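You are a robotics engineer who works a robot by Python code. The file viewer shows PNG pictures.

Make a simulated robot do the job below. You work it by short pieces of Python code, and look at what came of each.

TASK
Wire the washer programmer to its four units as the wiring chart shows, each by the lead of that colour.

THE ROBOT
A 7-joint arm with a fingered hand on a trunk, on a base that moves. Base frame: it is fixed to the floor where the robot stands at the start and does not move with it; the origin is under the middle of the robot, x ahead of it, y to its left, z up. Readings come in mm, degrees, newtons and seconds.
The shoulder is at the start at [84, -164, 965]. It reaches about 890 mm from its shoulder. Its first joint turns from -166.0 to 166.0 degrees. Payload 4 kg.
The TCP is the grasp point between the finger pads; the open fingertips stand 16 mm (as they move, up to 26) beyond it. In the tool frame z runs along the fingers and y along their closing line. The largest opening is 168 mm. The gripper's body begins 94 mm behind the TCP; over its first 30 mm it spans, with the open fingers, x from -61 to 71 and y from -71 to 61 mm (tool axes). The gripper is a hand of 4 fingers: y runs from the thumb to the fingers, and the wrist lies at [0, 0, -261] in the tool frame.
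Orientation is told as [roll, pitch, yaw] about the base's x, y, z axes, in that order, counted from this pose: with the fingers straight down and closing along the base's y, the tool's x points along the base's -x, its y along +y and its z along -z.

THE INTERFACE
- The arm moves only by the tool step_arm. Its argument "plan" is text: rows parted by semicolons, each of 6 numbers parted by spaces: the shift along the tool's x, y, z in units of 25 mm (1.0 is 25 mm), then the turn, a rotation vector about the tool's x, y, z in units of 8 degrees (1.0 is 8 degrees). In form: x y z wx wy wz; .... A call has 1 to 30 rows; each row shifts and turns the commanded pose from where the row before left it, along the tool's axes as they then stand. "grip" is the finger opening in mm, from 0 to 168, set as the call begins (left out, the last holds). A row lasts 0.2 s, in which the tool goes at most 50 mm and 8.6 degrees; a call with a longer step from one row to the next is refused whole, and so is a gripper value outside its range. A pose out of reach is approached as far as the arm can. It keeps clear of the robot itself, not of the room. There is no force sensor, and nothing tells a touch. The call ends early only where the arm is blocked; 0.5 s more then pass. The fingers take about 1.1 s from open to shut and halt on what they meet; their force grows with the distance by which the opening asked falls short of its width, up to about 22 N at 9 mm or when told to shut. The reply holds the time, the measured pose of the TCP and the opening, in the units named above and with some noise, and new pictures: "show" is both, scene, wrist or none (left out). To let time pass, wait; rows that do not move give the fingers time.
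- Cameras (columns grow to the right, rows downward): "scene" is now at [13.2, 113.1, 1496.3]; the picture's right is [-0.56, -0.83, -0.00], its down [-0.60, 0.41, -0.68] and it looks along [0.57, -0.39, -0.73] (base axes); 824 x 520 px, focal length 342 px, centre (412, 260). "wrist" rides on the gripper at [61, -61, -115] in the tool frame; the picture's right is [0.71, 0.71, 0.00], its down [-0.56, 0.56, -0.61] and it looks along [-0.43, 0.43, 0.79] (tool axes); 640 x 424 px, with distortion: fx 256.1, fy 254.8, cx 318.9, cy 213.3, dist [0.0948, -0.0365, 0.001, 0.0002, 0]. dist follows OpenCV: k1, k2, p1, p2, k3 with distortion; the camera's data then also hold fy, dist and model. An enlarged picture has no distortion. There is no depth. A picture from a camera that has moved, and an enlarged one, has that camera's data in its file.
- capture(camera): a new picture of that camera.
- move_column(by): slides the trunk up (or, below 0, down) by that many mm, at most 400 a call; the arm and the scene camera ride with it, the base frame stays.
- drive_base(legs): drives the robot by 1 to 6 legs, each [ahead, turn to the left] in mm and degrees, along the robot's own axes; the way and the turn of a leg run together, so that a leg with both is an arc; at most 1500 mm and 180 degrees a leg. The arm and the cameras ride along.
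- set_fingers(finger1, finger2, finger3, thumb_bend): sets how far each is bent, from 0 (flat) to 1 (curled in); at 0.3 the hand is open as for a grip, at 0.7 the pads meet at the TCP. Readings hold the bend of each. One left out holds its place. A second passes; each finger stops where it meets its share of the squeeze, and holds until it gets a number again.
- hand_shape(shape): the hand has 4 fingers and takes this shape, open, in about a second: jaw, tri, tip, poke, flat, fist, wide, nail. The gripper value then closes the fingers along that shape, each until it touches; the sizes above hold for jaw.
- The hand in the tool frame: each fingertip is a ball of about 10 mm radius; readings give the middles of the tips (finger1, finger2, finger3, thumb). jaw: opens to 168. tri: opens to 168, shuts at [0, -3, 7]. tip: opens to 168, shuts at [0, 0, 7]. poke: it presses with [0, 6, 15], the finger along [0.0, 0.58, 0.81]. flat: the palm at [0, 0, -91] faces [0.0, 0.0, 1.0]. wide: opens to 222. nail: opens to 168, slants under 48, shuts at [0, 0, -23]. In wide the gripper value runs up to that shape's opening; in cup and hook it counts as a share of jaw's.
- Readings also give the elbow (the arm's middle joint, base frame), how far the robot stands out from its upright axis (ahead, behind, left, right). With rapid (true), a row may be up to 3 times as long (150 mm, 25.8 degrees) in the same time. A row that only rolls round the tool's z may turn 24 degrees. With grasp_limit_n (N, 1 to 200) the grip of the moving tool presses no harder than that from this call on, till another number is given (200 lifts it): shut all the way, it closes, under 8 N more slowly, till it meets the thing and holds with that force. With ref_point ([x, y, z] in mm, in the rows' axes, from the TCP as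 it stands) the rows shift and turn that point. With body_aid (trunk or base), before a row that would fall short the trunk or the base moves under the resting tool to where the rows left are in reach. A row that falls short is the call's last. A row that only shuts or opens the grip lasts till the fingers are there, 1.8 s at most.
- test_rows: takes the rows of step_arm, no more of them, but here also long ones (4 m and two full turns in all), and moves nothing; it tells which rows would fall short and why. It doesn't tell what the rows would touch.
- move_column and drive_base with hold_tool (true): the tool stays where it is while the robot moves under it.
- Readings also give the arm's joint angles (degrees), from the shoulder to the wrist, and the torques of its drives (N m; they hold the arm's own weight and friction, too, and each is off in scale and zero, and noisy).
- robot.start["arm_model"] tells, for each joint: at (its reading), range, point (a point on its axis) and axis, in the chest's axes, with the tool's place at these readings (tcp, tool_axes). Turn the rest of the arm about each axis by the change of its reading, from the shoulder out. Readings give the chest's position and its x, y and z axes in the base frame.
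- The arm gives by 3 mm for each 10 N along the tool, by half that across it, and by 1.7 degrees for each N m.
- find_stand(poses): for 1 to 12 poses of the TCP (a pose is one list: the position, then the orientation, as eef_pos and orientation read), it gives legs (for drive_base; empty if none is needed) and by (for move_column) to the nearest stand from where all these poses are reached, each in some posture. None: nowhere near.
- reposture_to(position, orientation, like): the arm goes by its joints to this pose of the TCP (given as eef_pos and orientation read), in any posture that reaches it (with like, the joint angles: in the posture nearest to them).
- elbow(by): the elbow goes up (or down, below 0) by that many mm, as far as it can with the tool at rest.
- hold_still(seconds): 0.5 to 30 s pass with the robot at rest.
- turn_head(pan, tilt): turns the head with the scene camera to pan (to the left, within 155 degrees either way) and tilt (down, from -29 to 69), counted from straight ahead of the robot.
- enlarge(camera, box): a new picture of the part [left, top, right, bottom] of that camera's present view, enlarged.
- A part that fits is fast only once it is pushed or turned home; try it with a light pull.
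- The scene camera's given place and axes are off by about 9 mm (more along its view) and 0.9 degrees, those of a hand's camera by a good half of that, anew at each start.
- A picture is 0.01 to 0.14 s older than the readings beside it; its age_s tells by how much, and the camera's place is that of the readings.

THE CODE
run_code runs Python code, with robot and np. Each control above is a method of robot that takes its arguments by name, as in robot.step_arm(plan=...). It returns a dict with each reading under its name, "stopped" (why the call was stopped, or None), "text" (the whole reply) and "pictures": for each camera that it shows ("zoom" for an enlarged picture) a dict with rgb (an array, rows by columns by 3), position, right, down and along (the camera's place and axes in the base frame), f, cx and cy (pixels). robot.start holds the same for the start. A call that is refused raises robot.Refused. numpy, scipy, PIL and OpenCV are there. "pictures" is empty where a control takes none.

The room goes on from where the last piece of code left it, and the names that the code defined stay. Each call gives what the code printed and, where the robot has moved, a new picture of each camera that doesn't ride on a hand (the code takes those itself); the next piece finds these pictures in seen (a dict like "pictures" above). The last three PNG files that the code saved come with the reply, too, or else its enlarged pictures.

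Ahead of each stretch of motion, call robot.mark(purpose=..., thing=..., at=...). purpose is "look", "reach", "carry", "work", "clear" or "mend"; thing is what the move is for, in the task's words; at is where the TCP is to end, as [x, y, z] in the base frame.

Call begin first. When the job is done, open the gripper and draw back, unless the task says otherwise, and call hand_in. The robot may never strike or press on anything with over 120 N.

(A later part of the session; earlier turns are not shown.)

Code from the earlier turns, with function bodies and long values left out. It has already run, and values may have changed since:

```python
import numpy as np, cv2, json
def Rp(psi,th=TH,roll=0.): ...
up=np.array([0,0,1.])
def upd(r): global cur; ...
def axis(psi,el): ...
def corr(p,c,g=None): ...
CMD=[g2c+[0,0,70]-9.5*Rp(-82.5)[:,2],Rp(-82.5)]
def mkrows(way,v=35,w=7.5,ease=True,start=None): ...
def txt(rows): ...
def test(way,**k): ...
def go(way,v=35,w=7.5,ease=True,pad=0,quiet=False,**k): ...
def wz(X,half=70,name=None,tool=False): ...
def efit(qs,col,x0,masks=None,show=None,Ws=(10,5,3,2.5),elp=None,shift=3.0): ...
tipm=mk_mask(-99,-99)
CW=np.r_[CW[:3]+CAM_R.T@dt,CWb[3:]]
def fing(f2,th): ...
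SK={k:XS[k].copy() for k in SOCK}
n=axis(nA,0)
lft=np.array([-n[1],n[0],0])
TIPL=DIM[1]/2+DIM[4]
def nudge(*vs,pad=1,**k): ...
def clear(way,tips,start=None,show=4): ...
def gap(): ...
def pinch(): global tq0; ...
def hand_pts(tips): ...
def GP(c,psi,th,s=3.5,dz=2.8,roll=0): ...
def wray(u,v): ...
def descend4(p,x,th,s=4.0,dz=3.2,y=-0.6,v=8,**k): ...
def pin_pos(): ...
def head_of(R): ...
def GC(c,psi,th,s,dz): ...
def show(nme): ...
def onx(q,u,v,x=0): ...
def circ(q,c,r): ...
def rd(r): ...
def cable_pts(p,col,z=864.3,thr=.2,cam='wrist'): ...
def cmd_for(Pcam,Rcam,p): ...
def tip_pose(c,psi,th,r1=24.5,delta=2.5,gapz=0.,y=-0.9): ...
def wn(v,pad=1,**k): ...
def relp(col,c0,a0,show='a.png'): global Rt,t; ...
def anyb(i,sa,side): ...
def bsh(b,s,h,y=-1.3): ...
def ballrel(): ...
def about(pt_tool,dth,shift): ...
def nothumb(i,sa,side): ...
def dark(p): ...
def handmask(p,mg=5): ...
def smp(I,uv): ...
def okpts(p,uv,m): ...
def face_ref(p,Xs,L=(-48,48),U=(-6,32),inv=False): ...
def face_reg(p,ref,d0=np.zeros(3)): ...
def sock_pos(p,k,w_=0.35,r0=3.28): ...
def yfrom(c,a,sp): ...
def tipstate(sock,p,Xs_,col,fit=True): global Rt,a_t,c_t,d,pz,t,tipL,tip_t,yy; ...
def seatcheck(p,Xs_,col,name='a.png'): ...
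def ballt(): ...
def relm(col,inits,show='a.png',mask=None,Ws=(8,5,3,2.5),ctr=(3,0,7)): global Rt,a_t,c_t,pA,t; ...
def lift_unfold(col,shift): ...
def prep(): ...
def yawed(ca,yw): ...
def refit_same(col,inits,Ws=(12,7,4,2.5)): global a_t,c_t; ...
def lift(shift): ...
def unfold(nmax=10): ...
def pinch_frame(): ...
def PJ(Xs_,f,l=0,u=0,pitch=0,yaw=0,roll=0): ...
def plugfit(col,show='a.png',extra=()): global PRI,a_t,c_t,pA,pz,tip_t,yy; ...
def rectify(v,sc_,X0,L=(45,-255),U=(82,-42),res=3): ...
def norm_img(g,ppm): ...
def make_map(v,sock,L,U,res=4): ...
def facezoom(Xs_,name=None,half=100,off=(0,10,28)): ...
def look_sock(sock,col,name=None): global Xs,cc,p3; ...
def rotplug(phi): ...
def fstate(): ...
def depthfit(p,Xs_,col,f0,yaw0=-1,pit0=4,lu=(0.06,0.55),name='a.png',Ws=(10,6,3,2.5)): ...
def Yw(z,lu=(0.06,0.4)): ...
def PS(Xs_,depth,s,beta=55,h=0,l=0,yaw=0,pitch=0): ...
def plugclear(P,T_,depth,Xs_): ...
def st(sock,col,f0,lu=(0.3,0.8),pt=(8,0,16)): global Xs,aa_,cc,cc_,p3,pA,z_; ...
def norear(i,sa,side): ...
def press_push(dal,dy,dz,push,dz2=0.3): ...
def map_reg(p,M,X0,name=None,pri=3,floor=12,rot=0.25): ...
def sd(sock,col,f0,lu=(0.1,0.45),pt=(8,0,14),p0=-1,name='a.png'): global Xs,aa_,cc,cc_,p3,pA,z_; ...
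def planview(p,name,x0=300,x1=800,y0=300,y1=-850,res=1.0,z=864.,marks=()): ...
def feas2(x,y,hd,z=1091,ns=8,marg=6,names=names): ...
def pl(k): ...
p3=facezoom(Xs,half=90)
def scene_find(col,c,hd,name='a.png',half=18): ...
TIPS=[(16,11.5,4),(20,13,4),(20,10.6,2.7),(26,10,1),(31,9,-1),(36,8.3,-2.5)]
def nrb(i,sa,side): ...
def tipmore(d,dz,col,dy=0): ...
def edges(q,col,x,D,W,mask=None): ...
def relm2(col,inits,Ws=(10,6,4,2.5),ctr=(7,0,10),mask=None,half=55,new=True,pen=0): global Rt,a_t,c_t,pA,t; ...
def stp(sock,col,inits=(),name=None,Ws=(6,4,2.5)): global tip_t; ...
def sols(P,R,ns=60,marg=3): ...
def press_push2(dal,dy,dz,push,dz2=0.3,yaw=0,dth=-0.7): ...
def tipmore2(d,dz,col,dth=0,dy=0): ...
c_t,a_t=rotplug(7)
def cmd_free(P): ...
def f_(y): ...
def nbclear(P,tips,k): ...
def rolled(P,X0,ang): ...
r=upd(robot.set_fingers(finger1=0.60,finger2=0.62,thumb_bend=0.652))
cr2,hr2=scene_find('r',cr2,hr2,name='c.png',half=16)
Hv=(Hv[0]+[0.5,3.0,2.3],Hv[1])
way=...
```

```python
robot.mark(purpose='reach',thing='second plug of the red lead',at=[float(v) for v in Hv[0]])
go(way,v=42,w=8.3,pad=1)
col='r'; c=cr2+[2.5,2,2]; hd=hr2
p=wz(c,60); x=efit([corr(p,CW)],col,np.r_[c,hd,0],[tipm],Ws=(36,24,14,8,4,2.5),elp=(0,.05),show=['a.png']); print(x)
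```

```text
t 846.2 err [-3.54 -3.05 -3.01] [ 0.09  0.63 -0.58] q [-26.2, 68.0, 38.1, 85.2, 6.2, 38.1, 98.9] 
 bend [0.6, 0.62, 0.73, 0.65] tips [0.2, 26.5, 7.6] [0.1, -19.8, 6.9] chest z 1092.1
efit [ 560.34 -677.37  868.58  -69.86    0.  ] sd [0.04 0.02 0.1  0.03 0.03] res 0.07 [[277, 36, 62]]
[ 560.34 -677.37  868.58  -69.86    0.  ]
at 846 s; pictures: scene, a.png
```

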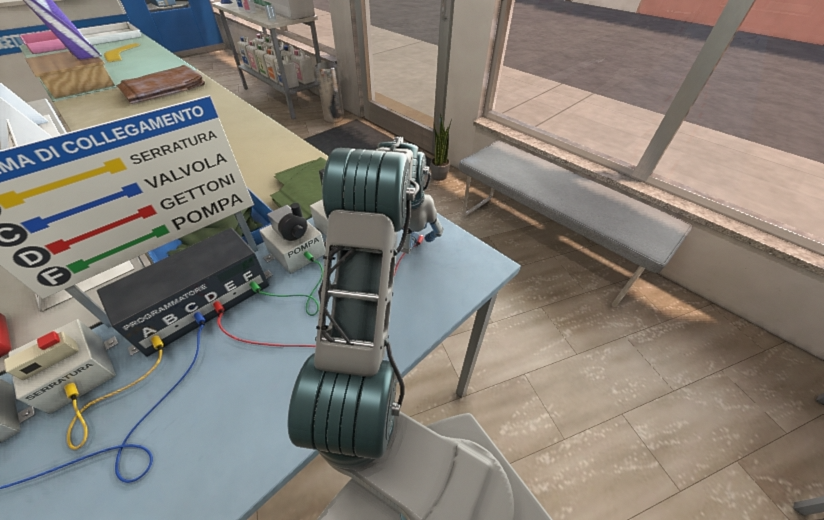

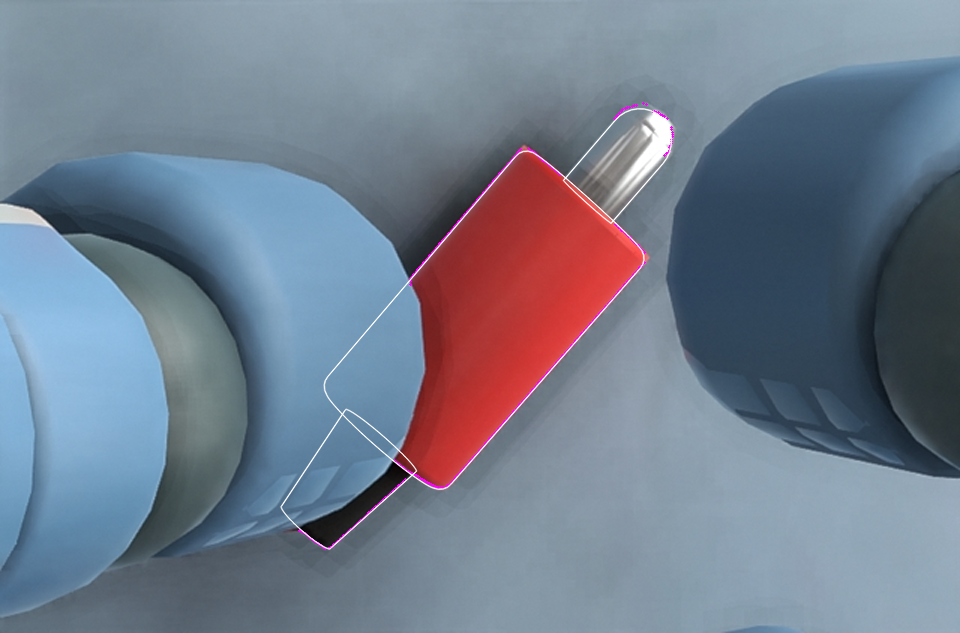

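```python
r=upd(robot.set_fingers(finger1=0.638,finger2=0.668,thumb_bend=0.668)); rd(r)
go([cmd_for(*tip_pose(x[:3],x[3],19.3,r1=23.6,delta=2.8,gapz=2.6,y=-0.6),p)],v=6,pad=1)
relm2(col,[bsh(19,s,h,-0.6) for s in (10,12,14) for h in (8.5,10)],Ws=(14,8,4,2.5)); ballt(); rd(cur); print(cur['eef_pos'],CMD[0])
```

```text
847.1 fingers [0.63, 0.66, 0.73, 0.66] [[24.0, 0.2, 6.1], [0.0, 18.2, 7.5], [-21.2, -0.2, -25.7], [-0.2, -17.2, 6.9]] 15.4
t 848.3 err [-3.74 -1.93 -2.35] [-0.    0.44 -0.78] q [-26.8, 69.2, 39.4, 87.0, 4.8, 34.5, 98.9] 
 bend [0.63, 0.66, 0.73, 0.66] tips [0.0, 18.2, 7.5] [-0.2, -17.2, 6.9] chest z 1092.0
 score 320 beta 19.9 s 13.9 h 11.2 y -0.7 ay 0.00 world [ 559.6  -678.78  867.32  -70.29   -0.45]
 score 320 beta 19.9 s 13.9 h 11.2 y -0.7 ay 0.00 world [ 559.6  -678.78  867.32  -70.29   -0.45]
 score 320 beta 19.9 s 13.9 h 11.2 y -0.7 ay 0.00 world [ 559.6  -678.78  867.32  -70.29   -0.45]
lean 19.5 ball: along 8.6 up 20.2 | pinch: along -13.8 up 11.3 | plug y -0.7
848.3 fingers [0.63, 0.66, 0.73, 0.66] [[24.0, 0.2, 6.1], [0.0, 18.2, 7.5], [-21.2, -0.2, -25.7], [-0.2, -17.2, 6.9]] 15.4
[552.7, -662.7, 885.7] [ 556.44 -660.77  888.05]
at 848 s; pictures: scene, a.png
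```

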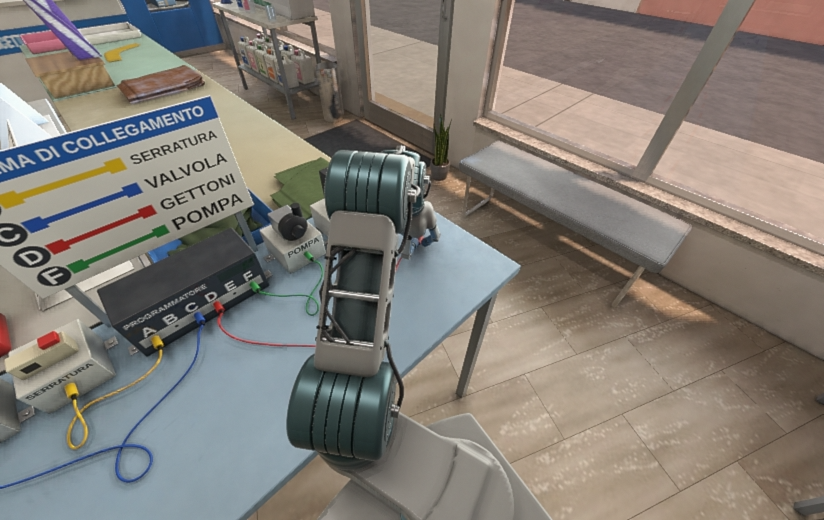

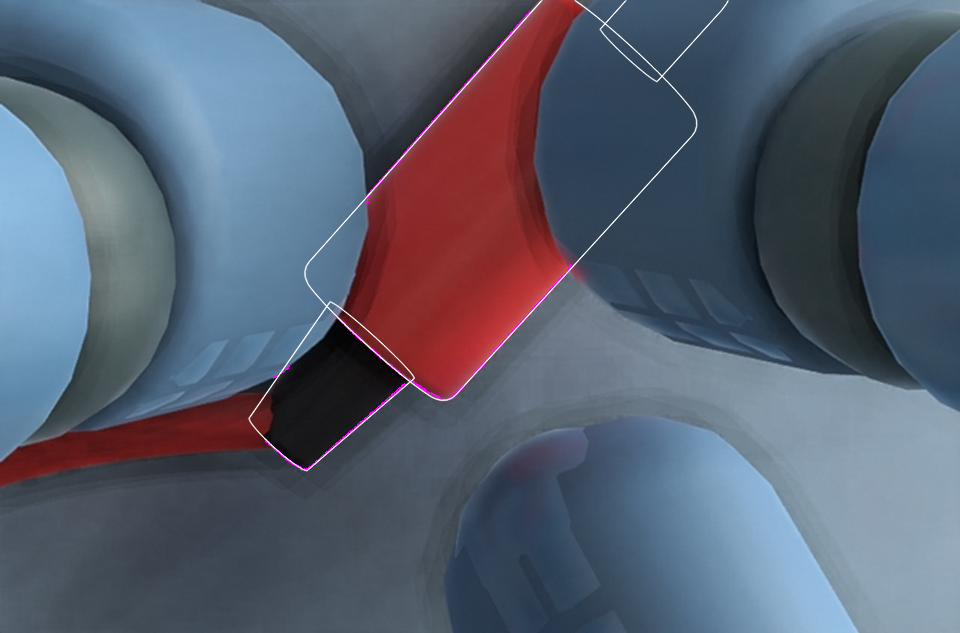

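```python
hd=-70.2; a_=axis(hd,0); l_=np.cross(up,a_); tq0=np.array(cur['joint torques'])
W0=(CMD[0]+2.2*a_-0.35*CMD[1][:,1]-1.0*up,CMD[1]); W1=(W0[0]-6.0*up,CMD[1]); keep=list(CMD); CMD[:]=W1; W2=about([22,0,7],-0.3,3.0*a_-0.3*up); CMD[:]=keep
rows=mkrows([W0],v=3,ease=False)[0]+mkrows([W1],v=3.2,ease=False,start=W0)[0]+[np.zeros(6)]+mkrows([W2],v=2,ease=False,start=W1)[0]+[np.zeros(6)]
r=upd(robot.step_arm(plan=txt(rows),grasp_limit_n=8)); CMD[:]=W2; rd(r); print(r['stopped'],'dq',np.array(r['joint torques'])-tq0,'err',np.array(r['eef_pos'])-CMD[0])
relm2('r',[bsh(b,s,h,-0.5) for b,s,h in TIPS+[(28,8.5,0.5),(24,7,2)]],Ws=(14,8,4,2.5),mask=nrb); ballt(); print(cur['eef_pos'],CMD[0])
```

```text
849.9 fingers [0.64, 0.66, 0.73, 0.66] [[22.1, -0.1, 7.4], [0.0, 18.2, 7.5], [-21.2, -0.2, -25.7], [-0.2, -17.2, 6.9]] 13.7
None dq [ 0.11 -0.65  1.93  1.03  0.    0.3   0.03] err [-2.83 -1.37 -0.08]
 score 321 beta 20.1 s 9.2 h 5.7 y -0.5 ay 0.01 world [ 561.66 -679.11  867.81  -69.96   -0.63]
 score 321 beta 20.1 s 9.2 h 5.7 y -0.5 ay 0.01 world [ 561.64 -679.11  867.78  -69.95   -0.65]
 score 248 beta 21.1 s 11.0 h 5.9 y -0.3 ay 0.01 world [ 562.09 -680.84  867.36  -70.13   -1.67]
lean 19.4 ball: along 11.9 up 12.8 | pinch: along -9.1 up 5.8 | plug y -0.5
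[555.7, -666.9, 880.8] [ 558.53 -665.53  880.88]
at 850 s; pictures: scene, a.png
```

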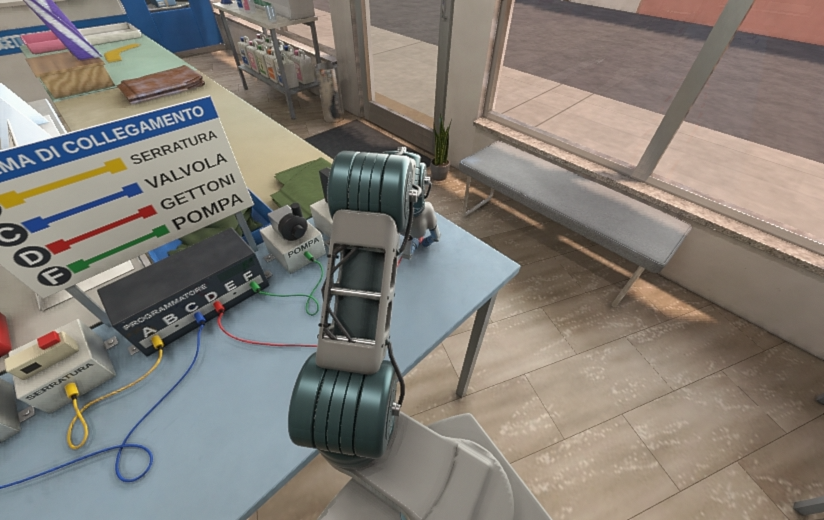

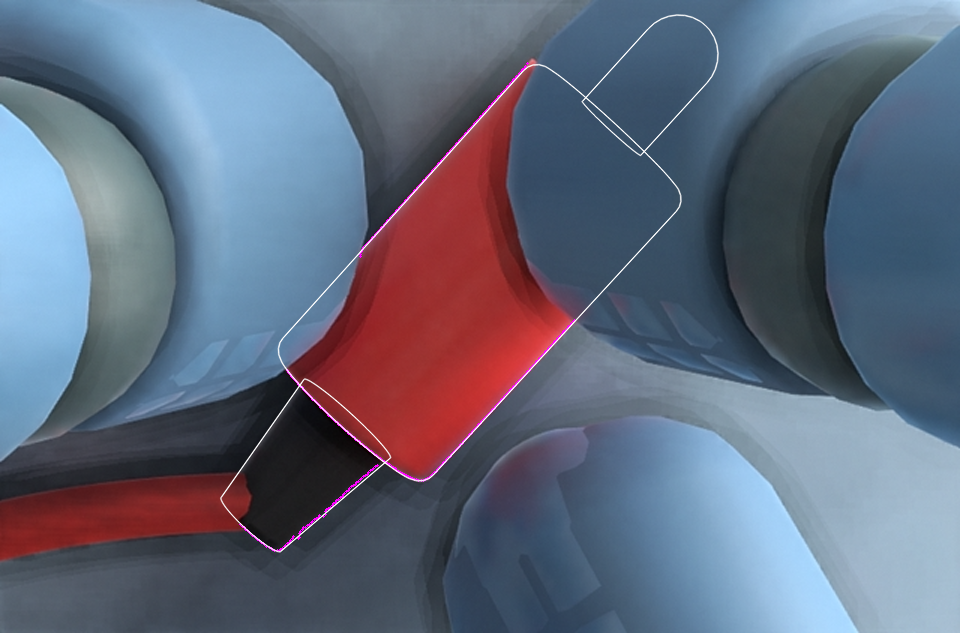

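```python
tipmore2(2.5,0.3,'r',dth=0.4)
```

```text
851.2 fingers [0.64, 0.66, 0.73, 0.66] [[21.1, 0.3, 6.7], [0.0, 18.2, 7.5], [-21.2, -0.2, -25.7], [-0.2, -17.2, 6.9]] 13.6
dq [ 0.57 -0.5   2.23  1.06 -0.1   0.54 -0.06] err [-3.78 -1.9  -0.63]
 score 368 beta 31.0 s 7.9 h 0.8 y -1.0 ay -0.00 world [ 560.92 -679.77  871.27  -69.31  -11.55]
 score 367 beta 31.0 s 7.9 h 0.8 y -1.0 ay -0.00 world [ 560.92 -679.77  871.27  -69.31  -11.55]
 score 367 beta 31.0 s 7.9 h 0.8 y -1.0 ay -0.00 world [ 560.92 -679.77  871.27  -69.31  -11.55]
lean 19.5 ball: along 12.2 up 9.7 | pinch: along -7.6 up 2.4 | plug y -1.0
[555.6, -669.8, 879.8] [ 559.38 -667.9   880.43]
at 851 s; pictures: scene, a.png
```

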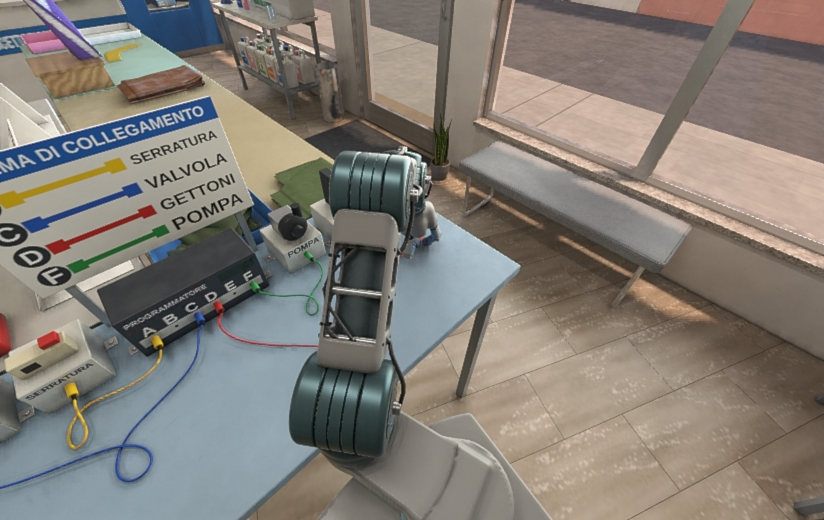

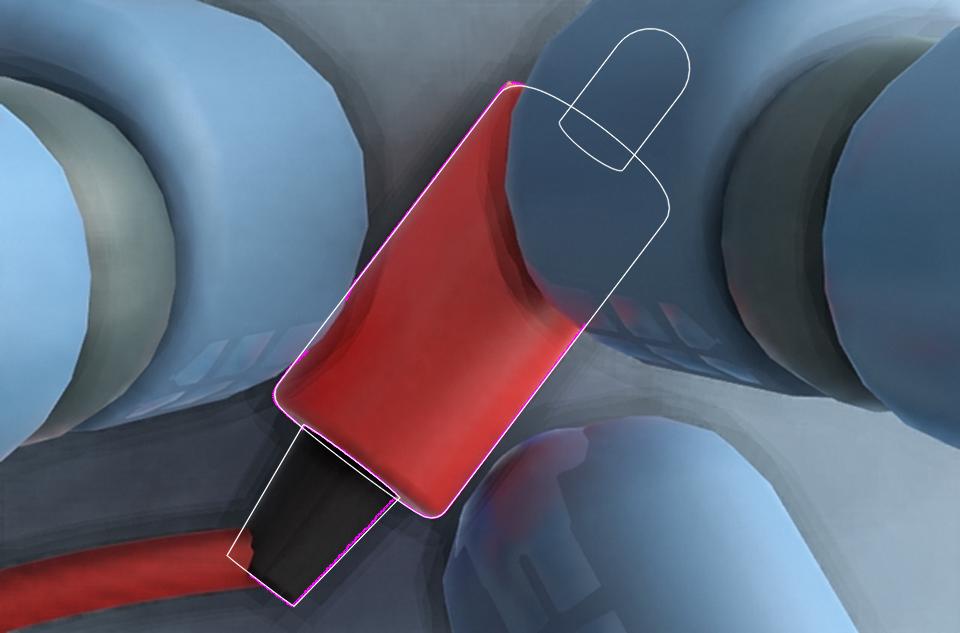

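```python
tipmore2(2.9,0.1,'r',dth=0.7,dy=-0.2)
```

```text
852.7 fingers [0.64, 0.66, 0.73, 0.66] [[22.0, -0.3, 7.5], [0.0, 18.2, 7.5], [-21.2, -0.2, -25.7], [-0.2, -17.2, 6.9]] 13.3
dq [-0.15  0.11  1.9   1.75 -0.05  0.52 -0.04] err [-1.86 -0.21  0.93]
 score 367 beta 42.5 s 6.2 h -1.8 y -0.2 ay 0.01 world [ 560.51 -680.54  873.46  -70.52  -22.23]
 score 367 beta 42.5 s 6.2 h -1.8 y -0.2 ay 0.01 world [ 560.51 -680.54  873.46  -70.52  -22.23]
 score 367 beta 42.5 s 6.2 h -1.8 y -0.2 ay 0.01 world [ 560.51 -680.54  873.46  -70.52  -22.23]
lean 20.3 ball: along 14.4 up 7.8 | pinch: along -6.4 up 0.7 | plug y -0.2
[558.7, -670.8, 881.0] [ 560.56 -670.59  880.07]
at 853 s; pictures: scene, a.png
```

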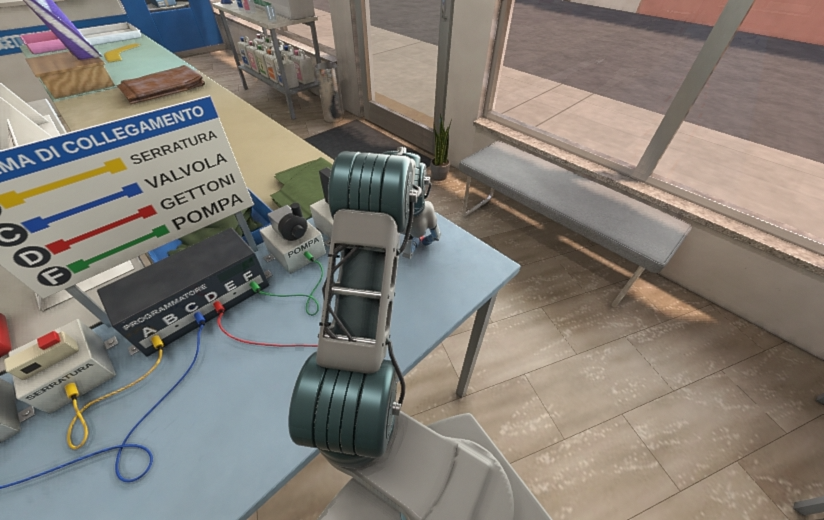

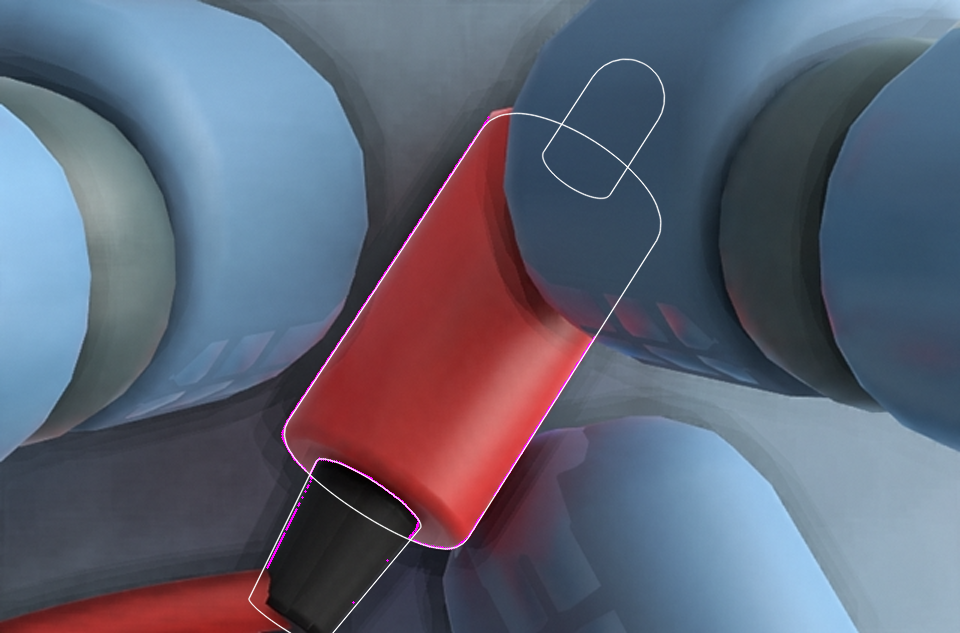

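```python
pinch(); rd(cur)
robot.mark(purpose='carry',thing='second red plug to GETTONI',at=[float(v) for v in SK['G']-25*n])
if gap()<30.5 and abs(cur['fingertips'][1][1]+cur['fingertips'][3][1])<6:
    lift([6,6,26]); print(gap())
relm2('r',[yawed(bsh(b,s,h,y),yw) for b,s,h in ((45,6.2,-1.8),(49,5.5,-2.8)) for y,yw in ((0.3,0),(1.5,-3),(0.5,5))],Ws=(10,6,3,2.5),ctr=(4,0,7),mask=nrb)
```

```text
bend [0.64, 0.67, 0.73, 0.69] [-0.2 14.7  6.4] [ -0.2 -14.1   8.3] dist 28.9 dq [ 0.55 -0.24  0.12 -0.2   0.05  0.    0.05] None
853.7 fingers [0.64, 0.67, 0.73, 0.69] [[22.0, -0.3, 7.5], [-0.2, 14.7, 6.4], [-21.2, -0.2, -25.7], [-0.2, -14.1, 8.3]] 11.2
855.1 fingers [0.64, 0.67, 0.73, 0.7] [[22.0, -0.3, 7.5], [-0.3, 16.2, 6.7], [-21.2, -0.2, -25.7], [0.2, -13.2, 7.9]] 11.2
29.42872746144488
 score 368 beta 43.6 s 7.1 h -0.3 y 1.0 ay 0.02 world [ 565.95 -675.97  895.32  -71.18  -23.59]
 score 368 beta 43.6 s 7.1 h -0.3 y 1.0 ay 0.02 world [ 565.95 -675.97  895.32  -71.18  -23.6 ]
 score 368 beta 43.6 s 7.1 h -0.3 y 1.0 ay 0.02 world [ 565.95 -675.97  895.32  -71.18  -23.59]
at 855 s; pictures: scene, a.png
```

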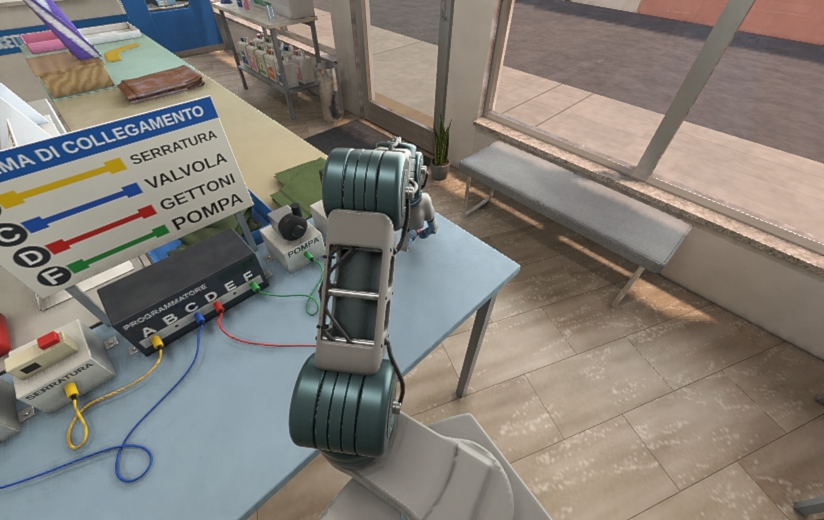

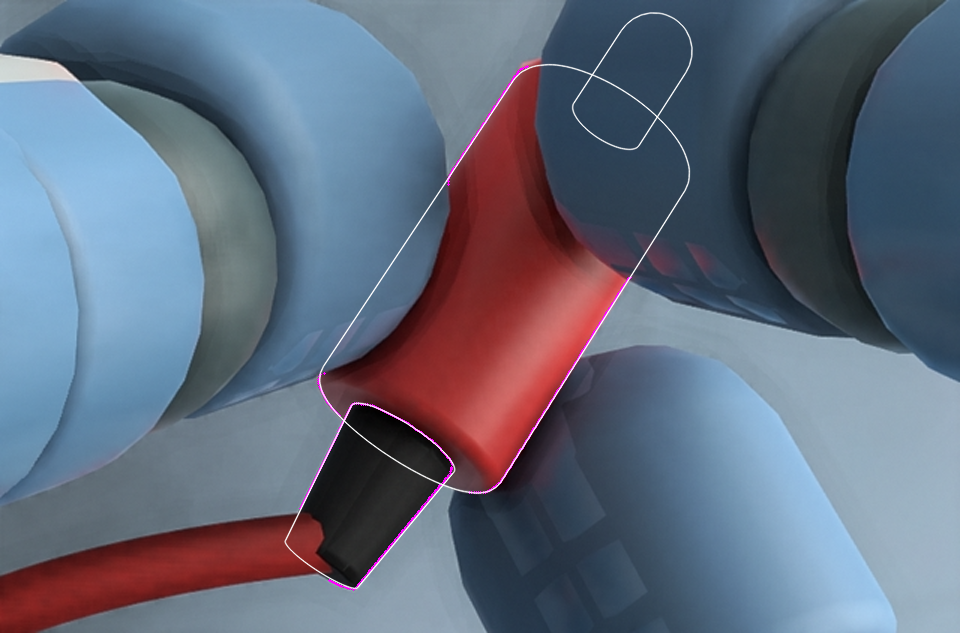

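```python
tip_t=c_t+TIPL*a_t; Xs=SK['G'].copy()
Wend=PJ(Xs,-21,2.5,3.5,pitch=-2)
way=[(np.array([592.,-620,922]),Rp(-42,31)),(Wend[0]-24*n+7*up-5*lft,Rp(-11,43)),Wend]
clear(way,(22,15,-1,14)); test(way+[PS(Xs,12,5,53)],v=16,w=6.5)
go(way,v=16,w=6.5,pad=1); rd(cur); print(gap())
stp('G','r',name='b.png')
```

```text
clear: [(25.4, 'G', 'f1tip', 1.0), (28.3, 'G', 'f1', 1.0), (29.6, 'table', 'f2tip', 0.03), (41.6, 'table', 'f2', 1.0)]
15 rows: every row is in reach
fingertips at the last pose, as now bent (base frame): [[707.0, -574.0, 915.0], [692.0, -589.0, 898.0], [655.0, -569.0, 901.0], [696.0, -560.0, 897.0]]
t 858.0 err [-0.8  -2.01 -3.03] [ 0.07  0.42 -0.62] q [-28.9, 84.3, 41.1, 98.1, -42.8, 14.8, 46.1] 
 bend [0.64, 0.67, 0.73, 0.7] tips [-0.3, 16.2, 6.7] [0.2, -13.2, 7.9] chest z 1092.4
858.0 fingers [0.64, 0.67, 0.73, 0.7] [[22.0, -0.3, 7.5], [-0.3, 16.2, 6.7], [-21.2, -0.2, -25.7], [0.2, -13.2, 7.9]] 11.2
29.42872746144488
 score 313 beta 44.1 s 7.1 h -0.2 y 1.1 ay 0.03 world [ 666.89 -569.41  901.27   -6.64    1.15]
 score 313 beta 44.1 s 7.1 h -0.2 y 1.1 ay 0.03 world [ 666.89 -569.41  901.27   -6.64    1.14]
map reg n 3760 corr 0.991 d [0.84 3.43 0.81] rot [0.27 0.01 0.3 ]
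PIN TIP rel G [-22.38  -4.66   0.  ] yaw -1.1 nose-down -1.1  hand [-56.7   -3.42   4.21]
fingers rel socket [array([-35.9,  -3.2,  14.6]), array([-52. , -19.4,  -1.2]), array([-89.9,  -3.6,   7.2]), array([-51.1,  10. ,  -0.8])] {'f2': 29.6, 'f3': 20.1, 'th': 30.3, 'wrist': 96.4}
[[22.0, -0.3, 7.5], [-0.3, 16.2, 6.7], [-21.2, -0.2, -25.7], [0.2, -13.2, 7.9]]
at 858 s; pictures: scene, a.png, b.png
```

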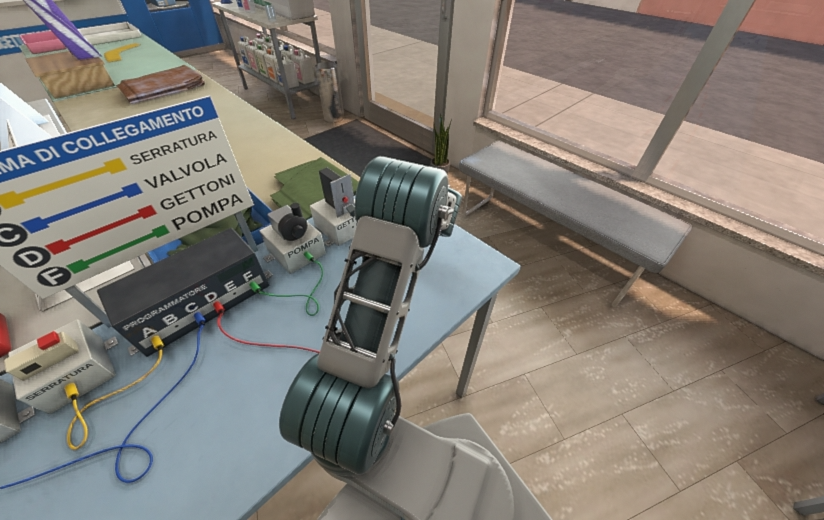

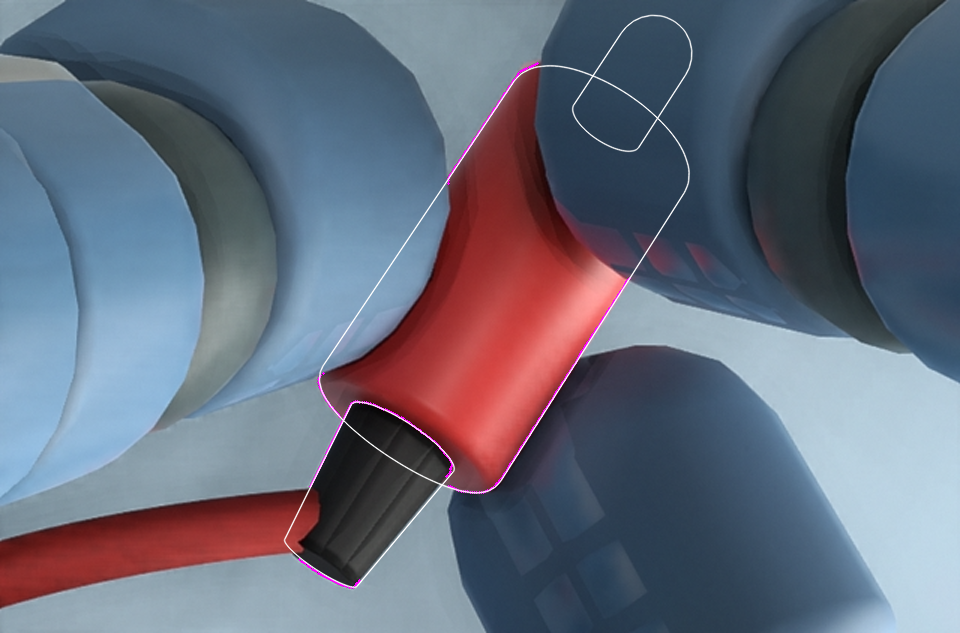

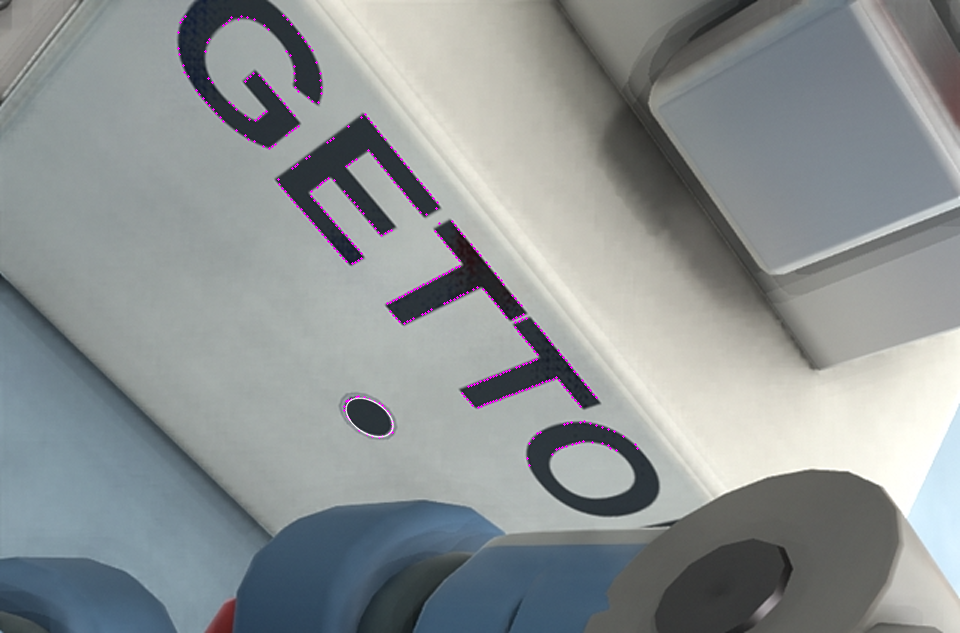

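```python
robot.mark(purpose='work',thing='red lead plug into the GETTONI socket',at=[float(v) for v in Xs-26*n+4*up])
Wa=cmd_for(*PJ(Xs,-10,0.0,-0.1,pitch=-1.0),p3); Wb=cmd_for(*PJ(Xs,-3,0.0,-0.1,pitch=-1.0),p3)
go([Wa,Wb],v=5,pad=1)
stp('G','r',name='b.png')
```

```text
t 859.5 err [-0.27 -3.34 -1.91] [ 0.09  0.27 -0.77] q [-28.2, 80.9, 42.3, 95.5, -42.2, 14.9, 48.0] 
 bend [0.64, 0.67, 0.73, 0.7] tips [-0.3, 16.2, 6.7] [0.2, -13.2, 7.9] chest z 1092.4
 score 322 beta 44.0 s 7.1 h -0.2 y 1.0 ay 0.03 world [ 686.85 -567.16  901.73   -5.64    1.33]
 score 322 beta 44.0 s 7.1 h -0.2 y 1.0 ay 0.03 world [ 686.85 -567.16  901.72   -5.64    1.33]
map reg n 2530 corr 0.954 d [-0.78 -1.3   0.07] rot [ 0.12  0.04 -0.14]
PIN TIP rel G [-1.95  1.19  0.46] yaw -0.1 nose-down -1.3  hand [-36.27   1.8    4.48]
fingers rel socket [array([-15.5,   2.4,  14.9]), array([-31.3, -14.1,  -0.9]), array([-69.4,   1. ,   7.5]), array([-30.9,  15.3,  -0.5])] {'f2': 29.9, 'f3': 20.4, 'th': 30.7, 'wrist': 96.6}
[[22.0, -0.3, 7.5], [-0.3, 16.2, 6.7], [-21.2, -0.2, -25.7], [0.2, -13.2, 7.9]]
at 860 s; pictures: scene, a.png, b.png
```

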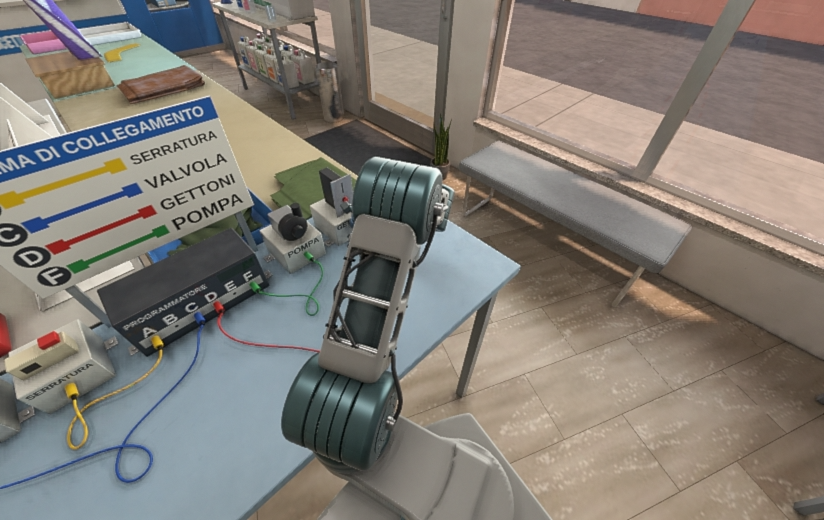

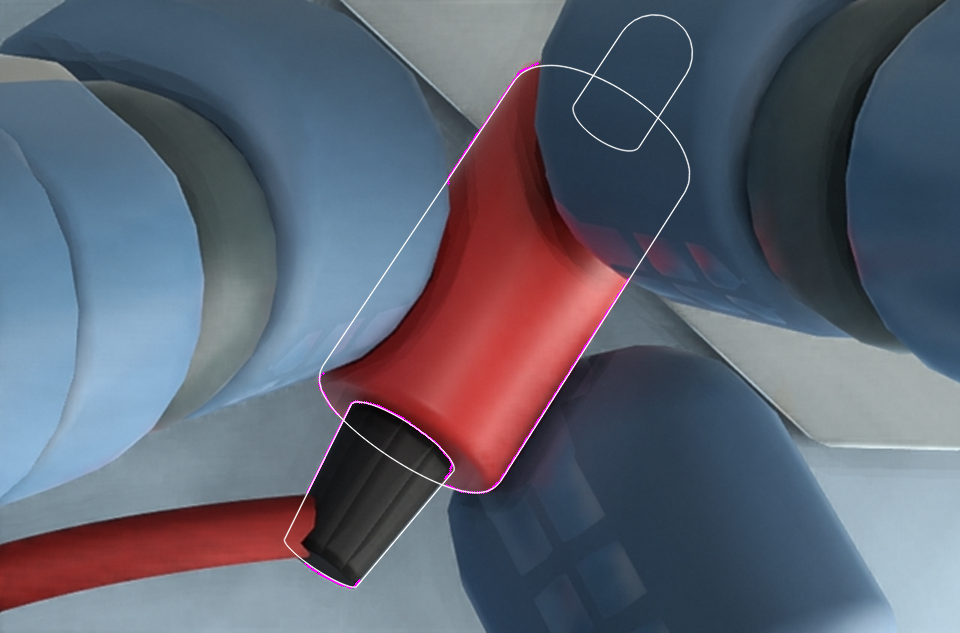

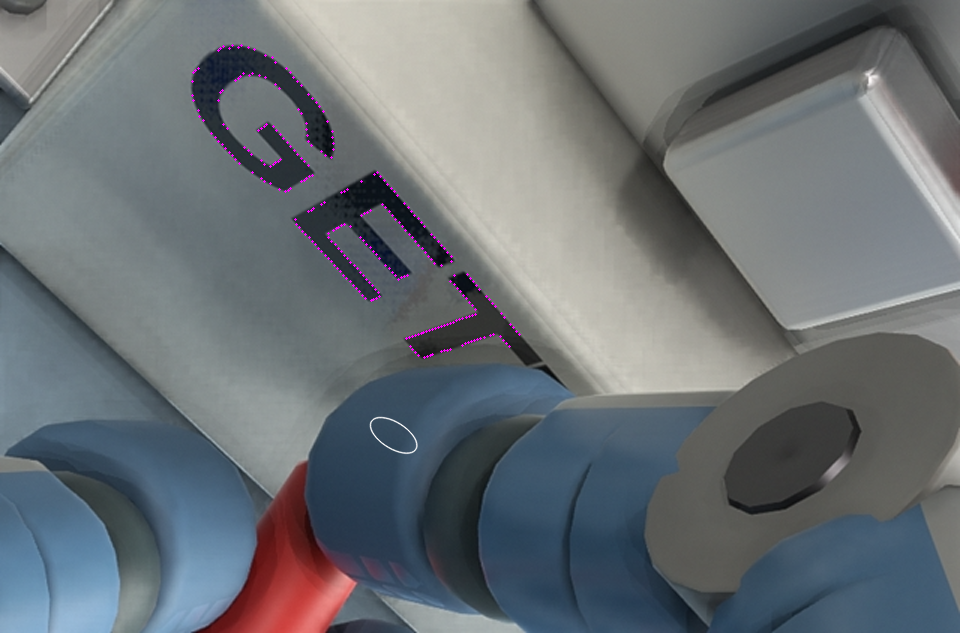

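```python
tq0=np.array(cur['joint torques'])
r=nudge([0.4,-1.15,-0.55],[1.8,0,0],[1.9,0,0],pad=1,grasp_limit_n=200)
stp('G','r',name='b.png')
```

```text
t 860.4 None err [-2.4  -1.54 -2.36] tips [0.0, 13.9, 5.8] [0.1, -12.0, 8.1] dq [-0.6  -0.39 -0.74 -0.21 -0.24 -0.08 -0.02]
 score 261 beta 45.6 s 6.5 h -0.8 y -0.5 ay 0.09 world [ 688.4  -567.16  900.57   -8.91   -0.38]
 score 93 beta 45.6 s 6.2 h -1.6 y -0.6 ay 0.10 world [ 688.1  -567.12  901.41   -9.99   -0.41]
map reg n 2477 corr 0.946 d [-0.56 -0.09 -1.28] rot [ 0.23  0.05 -0.09]
PIN TIP rel G [ 0.11  0.17 -0.08] yaw -3.4 nose-down 0.4  hand [-33.52   0.51   4.2 ]
fingers rel socket [array([-12.7,   1. ,  14.6]), array([-29. , -13.1,  -0.3]), array([-66.7,  -0.3,   7.2]), array([-28. ,  12.8,  -1. ])] {'f2': 28.3, 'f3': 18.8, 'th': 29.1, 'wrist': 95.0}
[[22.0, -0.3, 7.5], [0.0, 13.9, 5.8], [-21.2, -0.2, -25.7], [0.1, -12.0, 8.1]]
at 860 s; pictures: scene, a.png, b.png
```

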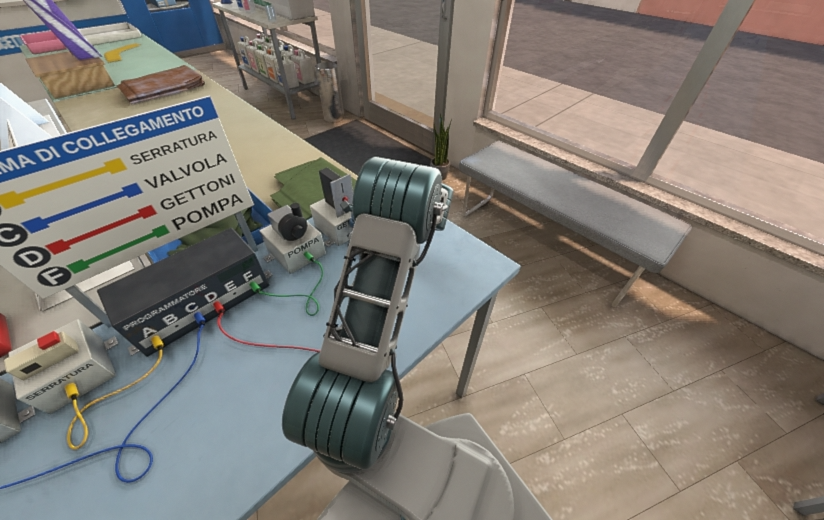

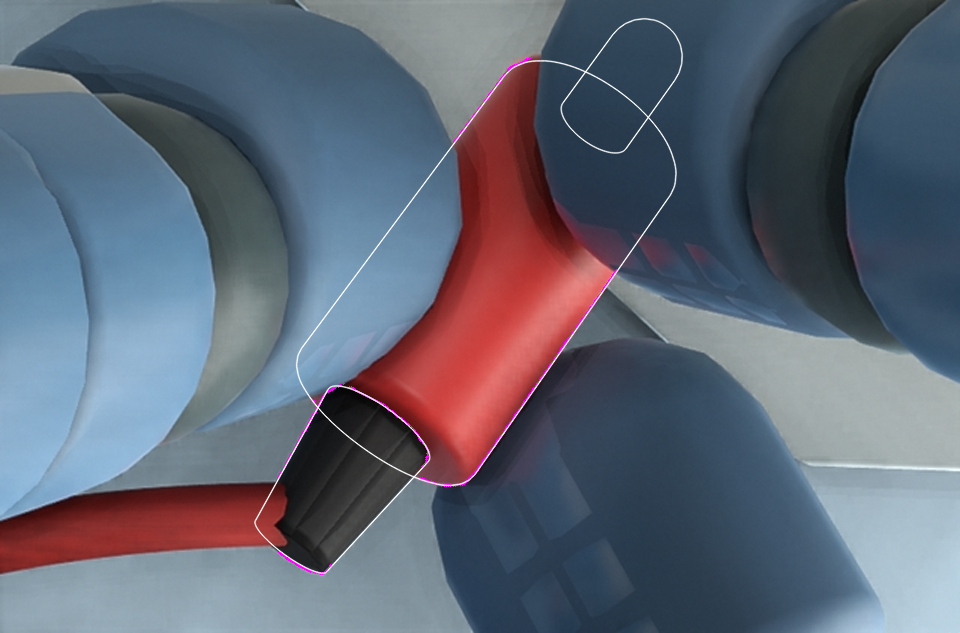

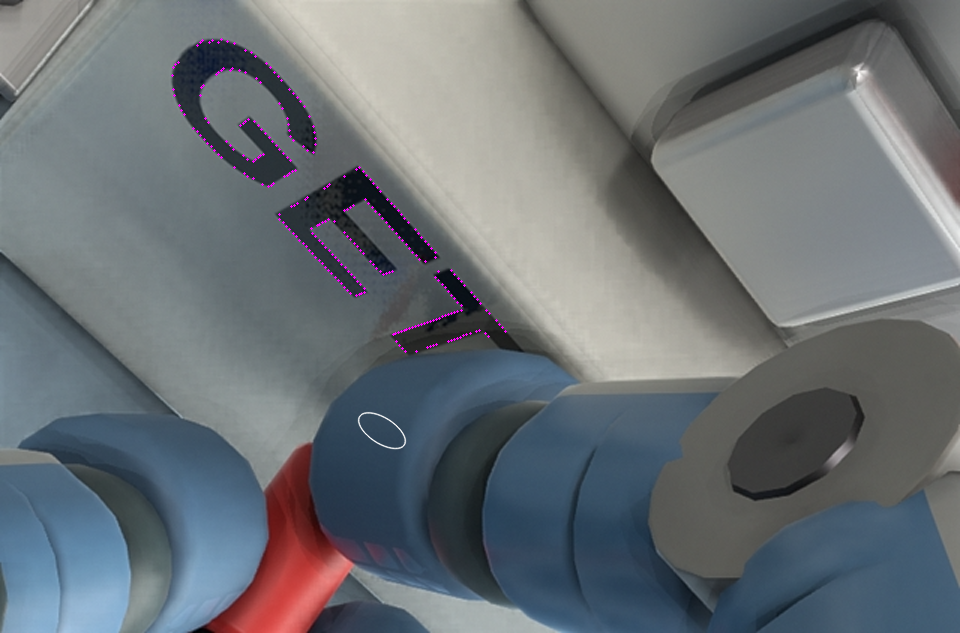

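```python
r=nudge([1.2,-0.6,0],[1.4,-0.5,0.1],pad=1); print(gap())
stp('G','r',[yawed((c_t,a_t),-2.5)],name='b.png')
```

```text
t 861.1 None err [-1.58 -1.51 -3.76] tips [0.0, 13.9, 5.8] [0.1, -12.0, 8.1] dq [-1.56 -0.92 -0.98 -0.73 -0.44 -0.52  0.  ]
26.002115298567535
 score 285 beta 45.3 s 5.9 h -0.8 y -0.8 ay 0.07 world [ 688.3  -567.68  901.06   -7.93   -0.17]
 score 285 beta 45.3 s 5.9 h -0.8 y -0.8 ay 0.07 world [ 688.3  -567.68  901.06   -7.93   -0.17]
 score 285 beta 45.3 s 5.9 h -0.8 y -0.8 ay 0.07 world [ 688.3  -567.68  901.06   -7.93   -0.17]
map reg n 2409 corr 0.943 d [-1.28 -0.    0.05] rot [0.63 0.2  0.13]
PIN TIP rel G [1.37 0.02 0.44] yaw -2.4 nose-down 0.2  hand [-31.69  -0.25   4.6 ]
fingers rel socket [array([-10.9,   0.3,  14.9]), array([-27.2, -13.9,   0.1]), array([-64.9,  -1. ,   7.7]), array([-26.2,  12.1,  -0.7])] {'f2': 28.8, 'f3': 19.3, 'th': 29.6, 'wrist': 95.7}
[[22.0, -0.3, 7.5], [0.0, 13.9, 5.8], [-21.2, -0.2, -25.7], [0.1, -12.0, 8.1]]
at 861 s; pictures: scene, a.png, b.png
```

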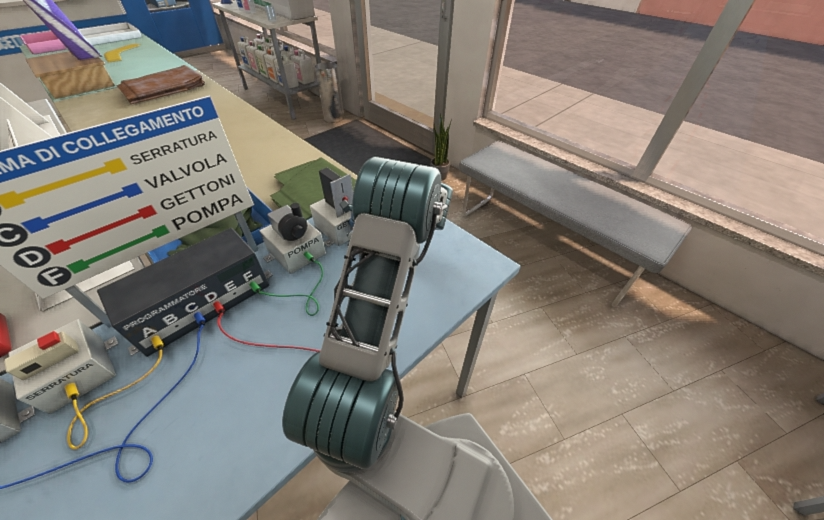

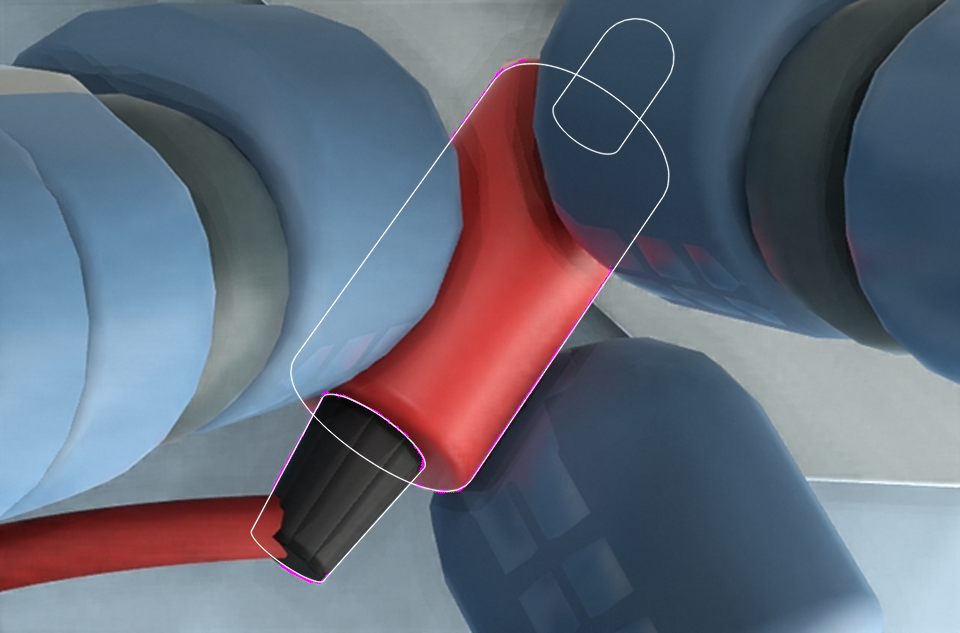

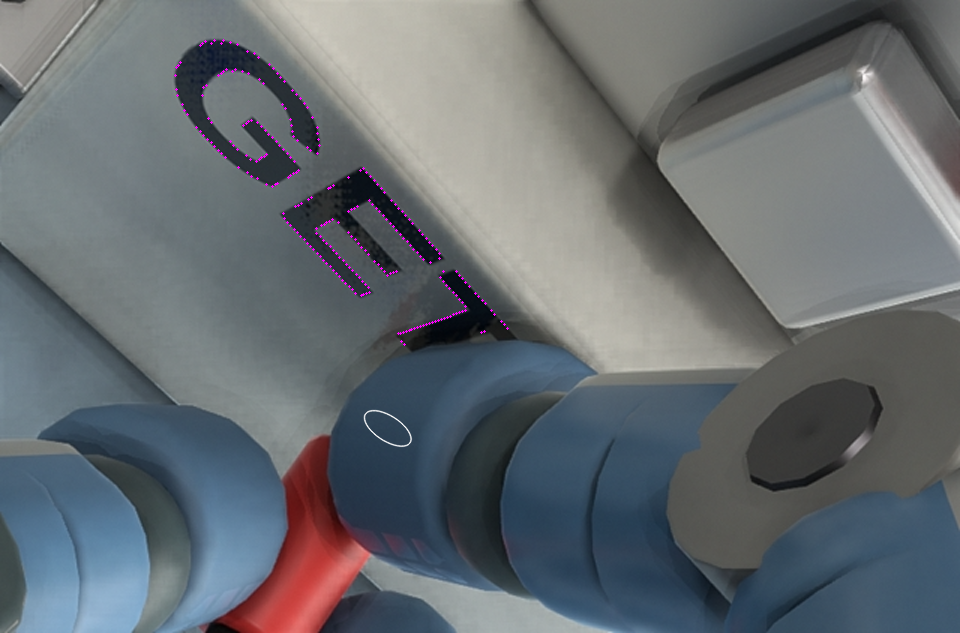

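```python
fing(0.74,0.74); rd(cur)
relm2('r',[yawed(bsh(b,5.9,h,y),yw) for b,h in ((45.5,-0.8),(43,0.5),(49,-2.2)) for y,yw in ((4.0,-5),(2.0,-1),(0,3))],Ws=(12,7,4,2.5),ctr=(4,3,7),mask=nrb); tip_t=c_t+TIPL*a_t
look_sock('G','r','b.png'); fstate()
```

```text
bend [0.63, 0.67, 0.73, 0.7] [ 0.5 16.1  7.4] [ 0.  -8.8  7.3] dist 24.9 dq [-0.47 -0.94 -0.5  -0.89 -0.41 -0.42 -0.01] None
862.4 fingers [0.63, 0.67, 0.73, 0.7] [[24.0, -0.4, 7.5], [0.5, 16.1, 7.4], [-21.2, -0.2, -25.7], [0.0, -8.8, 7.3]] 10.7
 score 242 beta 44.4 s 6.0 h -1.5 y 1.1 ay -0.03 world [ 688.6  -569.4   901.74   -2.41    0.91]
 score 238 beta 44.4 s 6.0 h -1.3 y 1.2 ay -0.03 world [ 688.67 -569.53  901.51   -2.28    0.95]
 score 237 beta 44.4 s 6.0 h -1.3 y 1.2 ay -0.03 world [ 688.67 -569.54  901.5    -2.28    0.95]
map reg n 2313 corr 0.942 d [-0.02 -0.07 -0.19] rot [0.35 0.36 0.04]
PIN TIP rel G [1.83 0.55 1.73] yaw 3.1 nose-down -0.9  hand [-31.29  -0.     4.75]
fingers rel socket [array([-9.1,  0.6, 16.5]), array([-25.3, -15.8,  -0.6]), array([-64.5,  -0.8,   7.8]), array([-26.3,   9.1,  -0.1])] {'f2': 28.8, 'f3': 19.3, 'th': 29.5, 'wrist': 95.6}
at 862 s; pictures: scene, a.png, b.png
```

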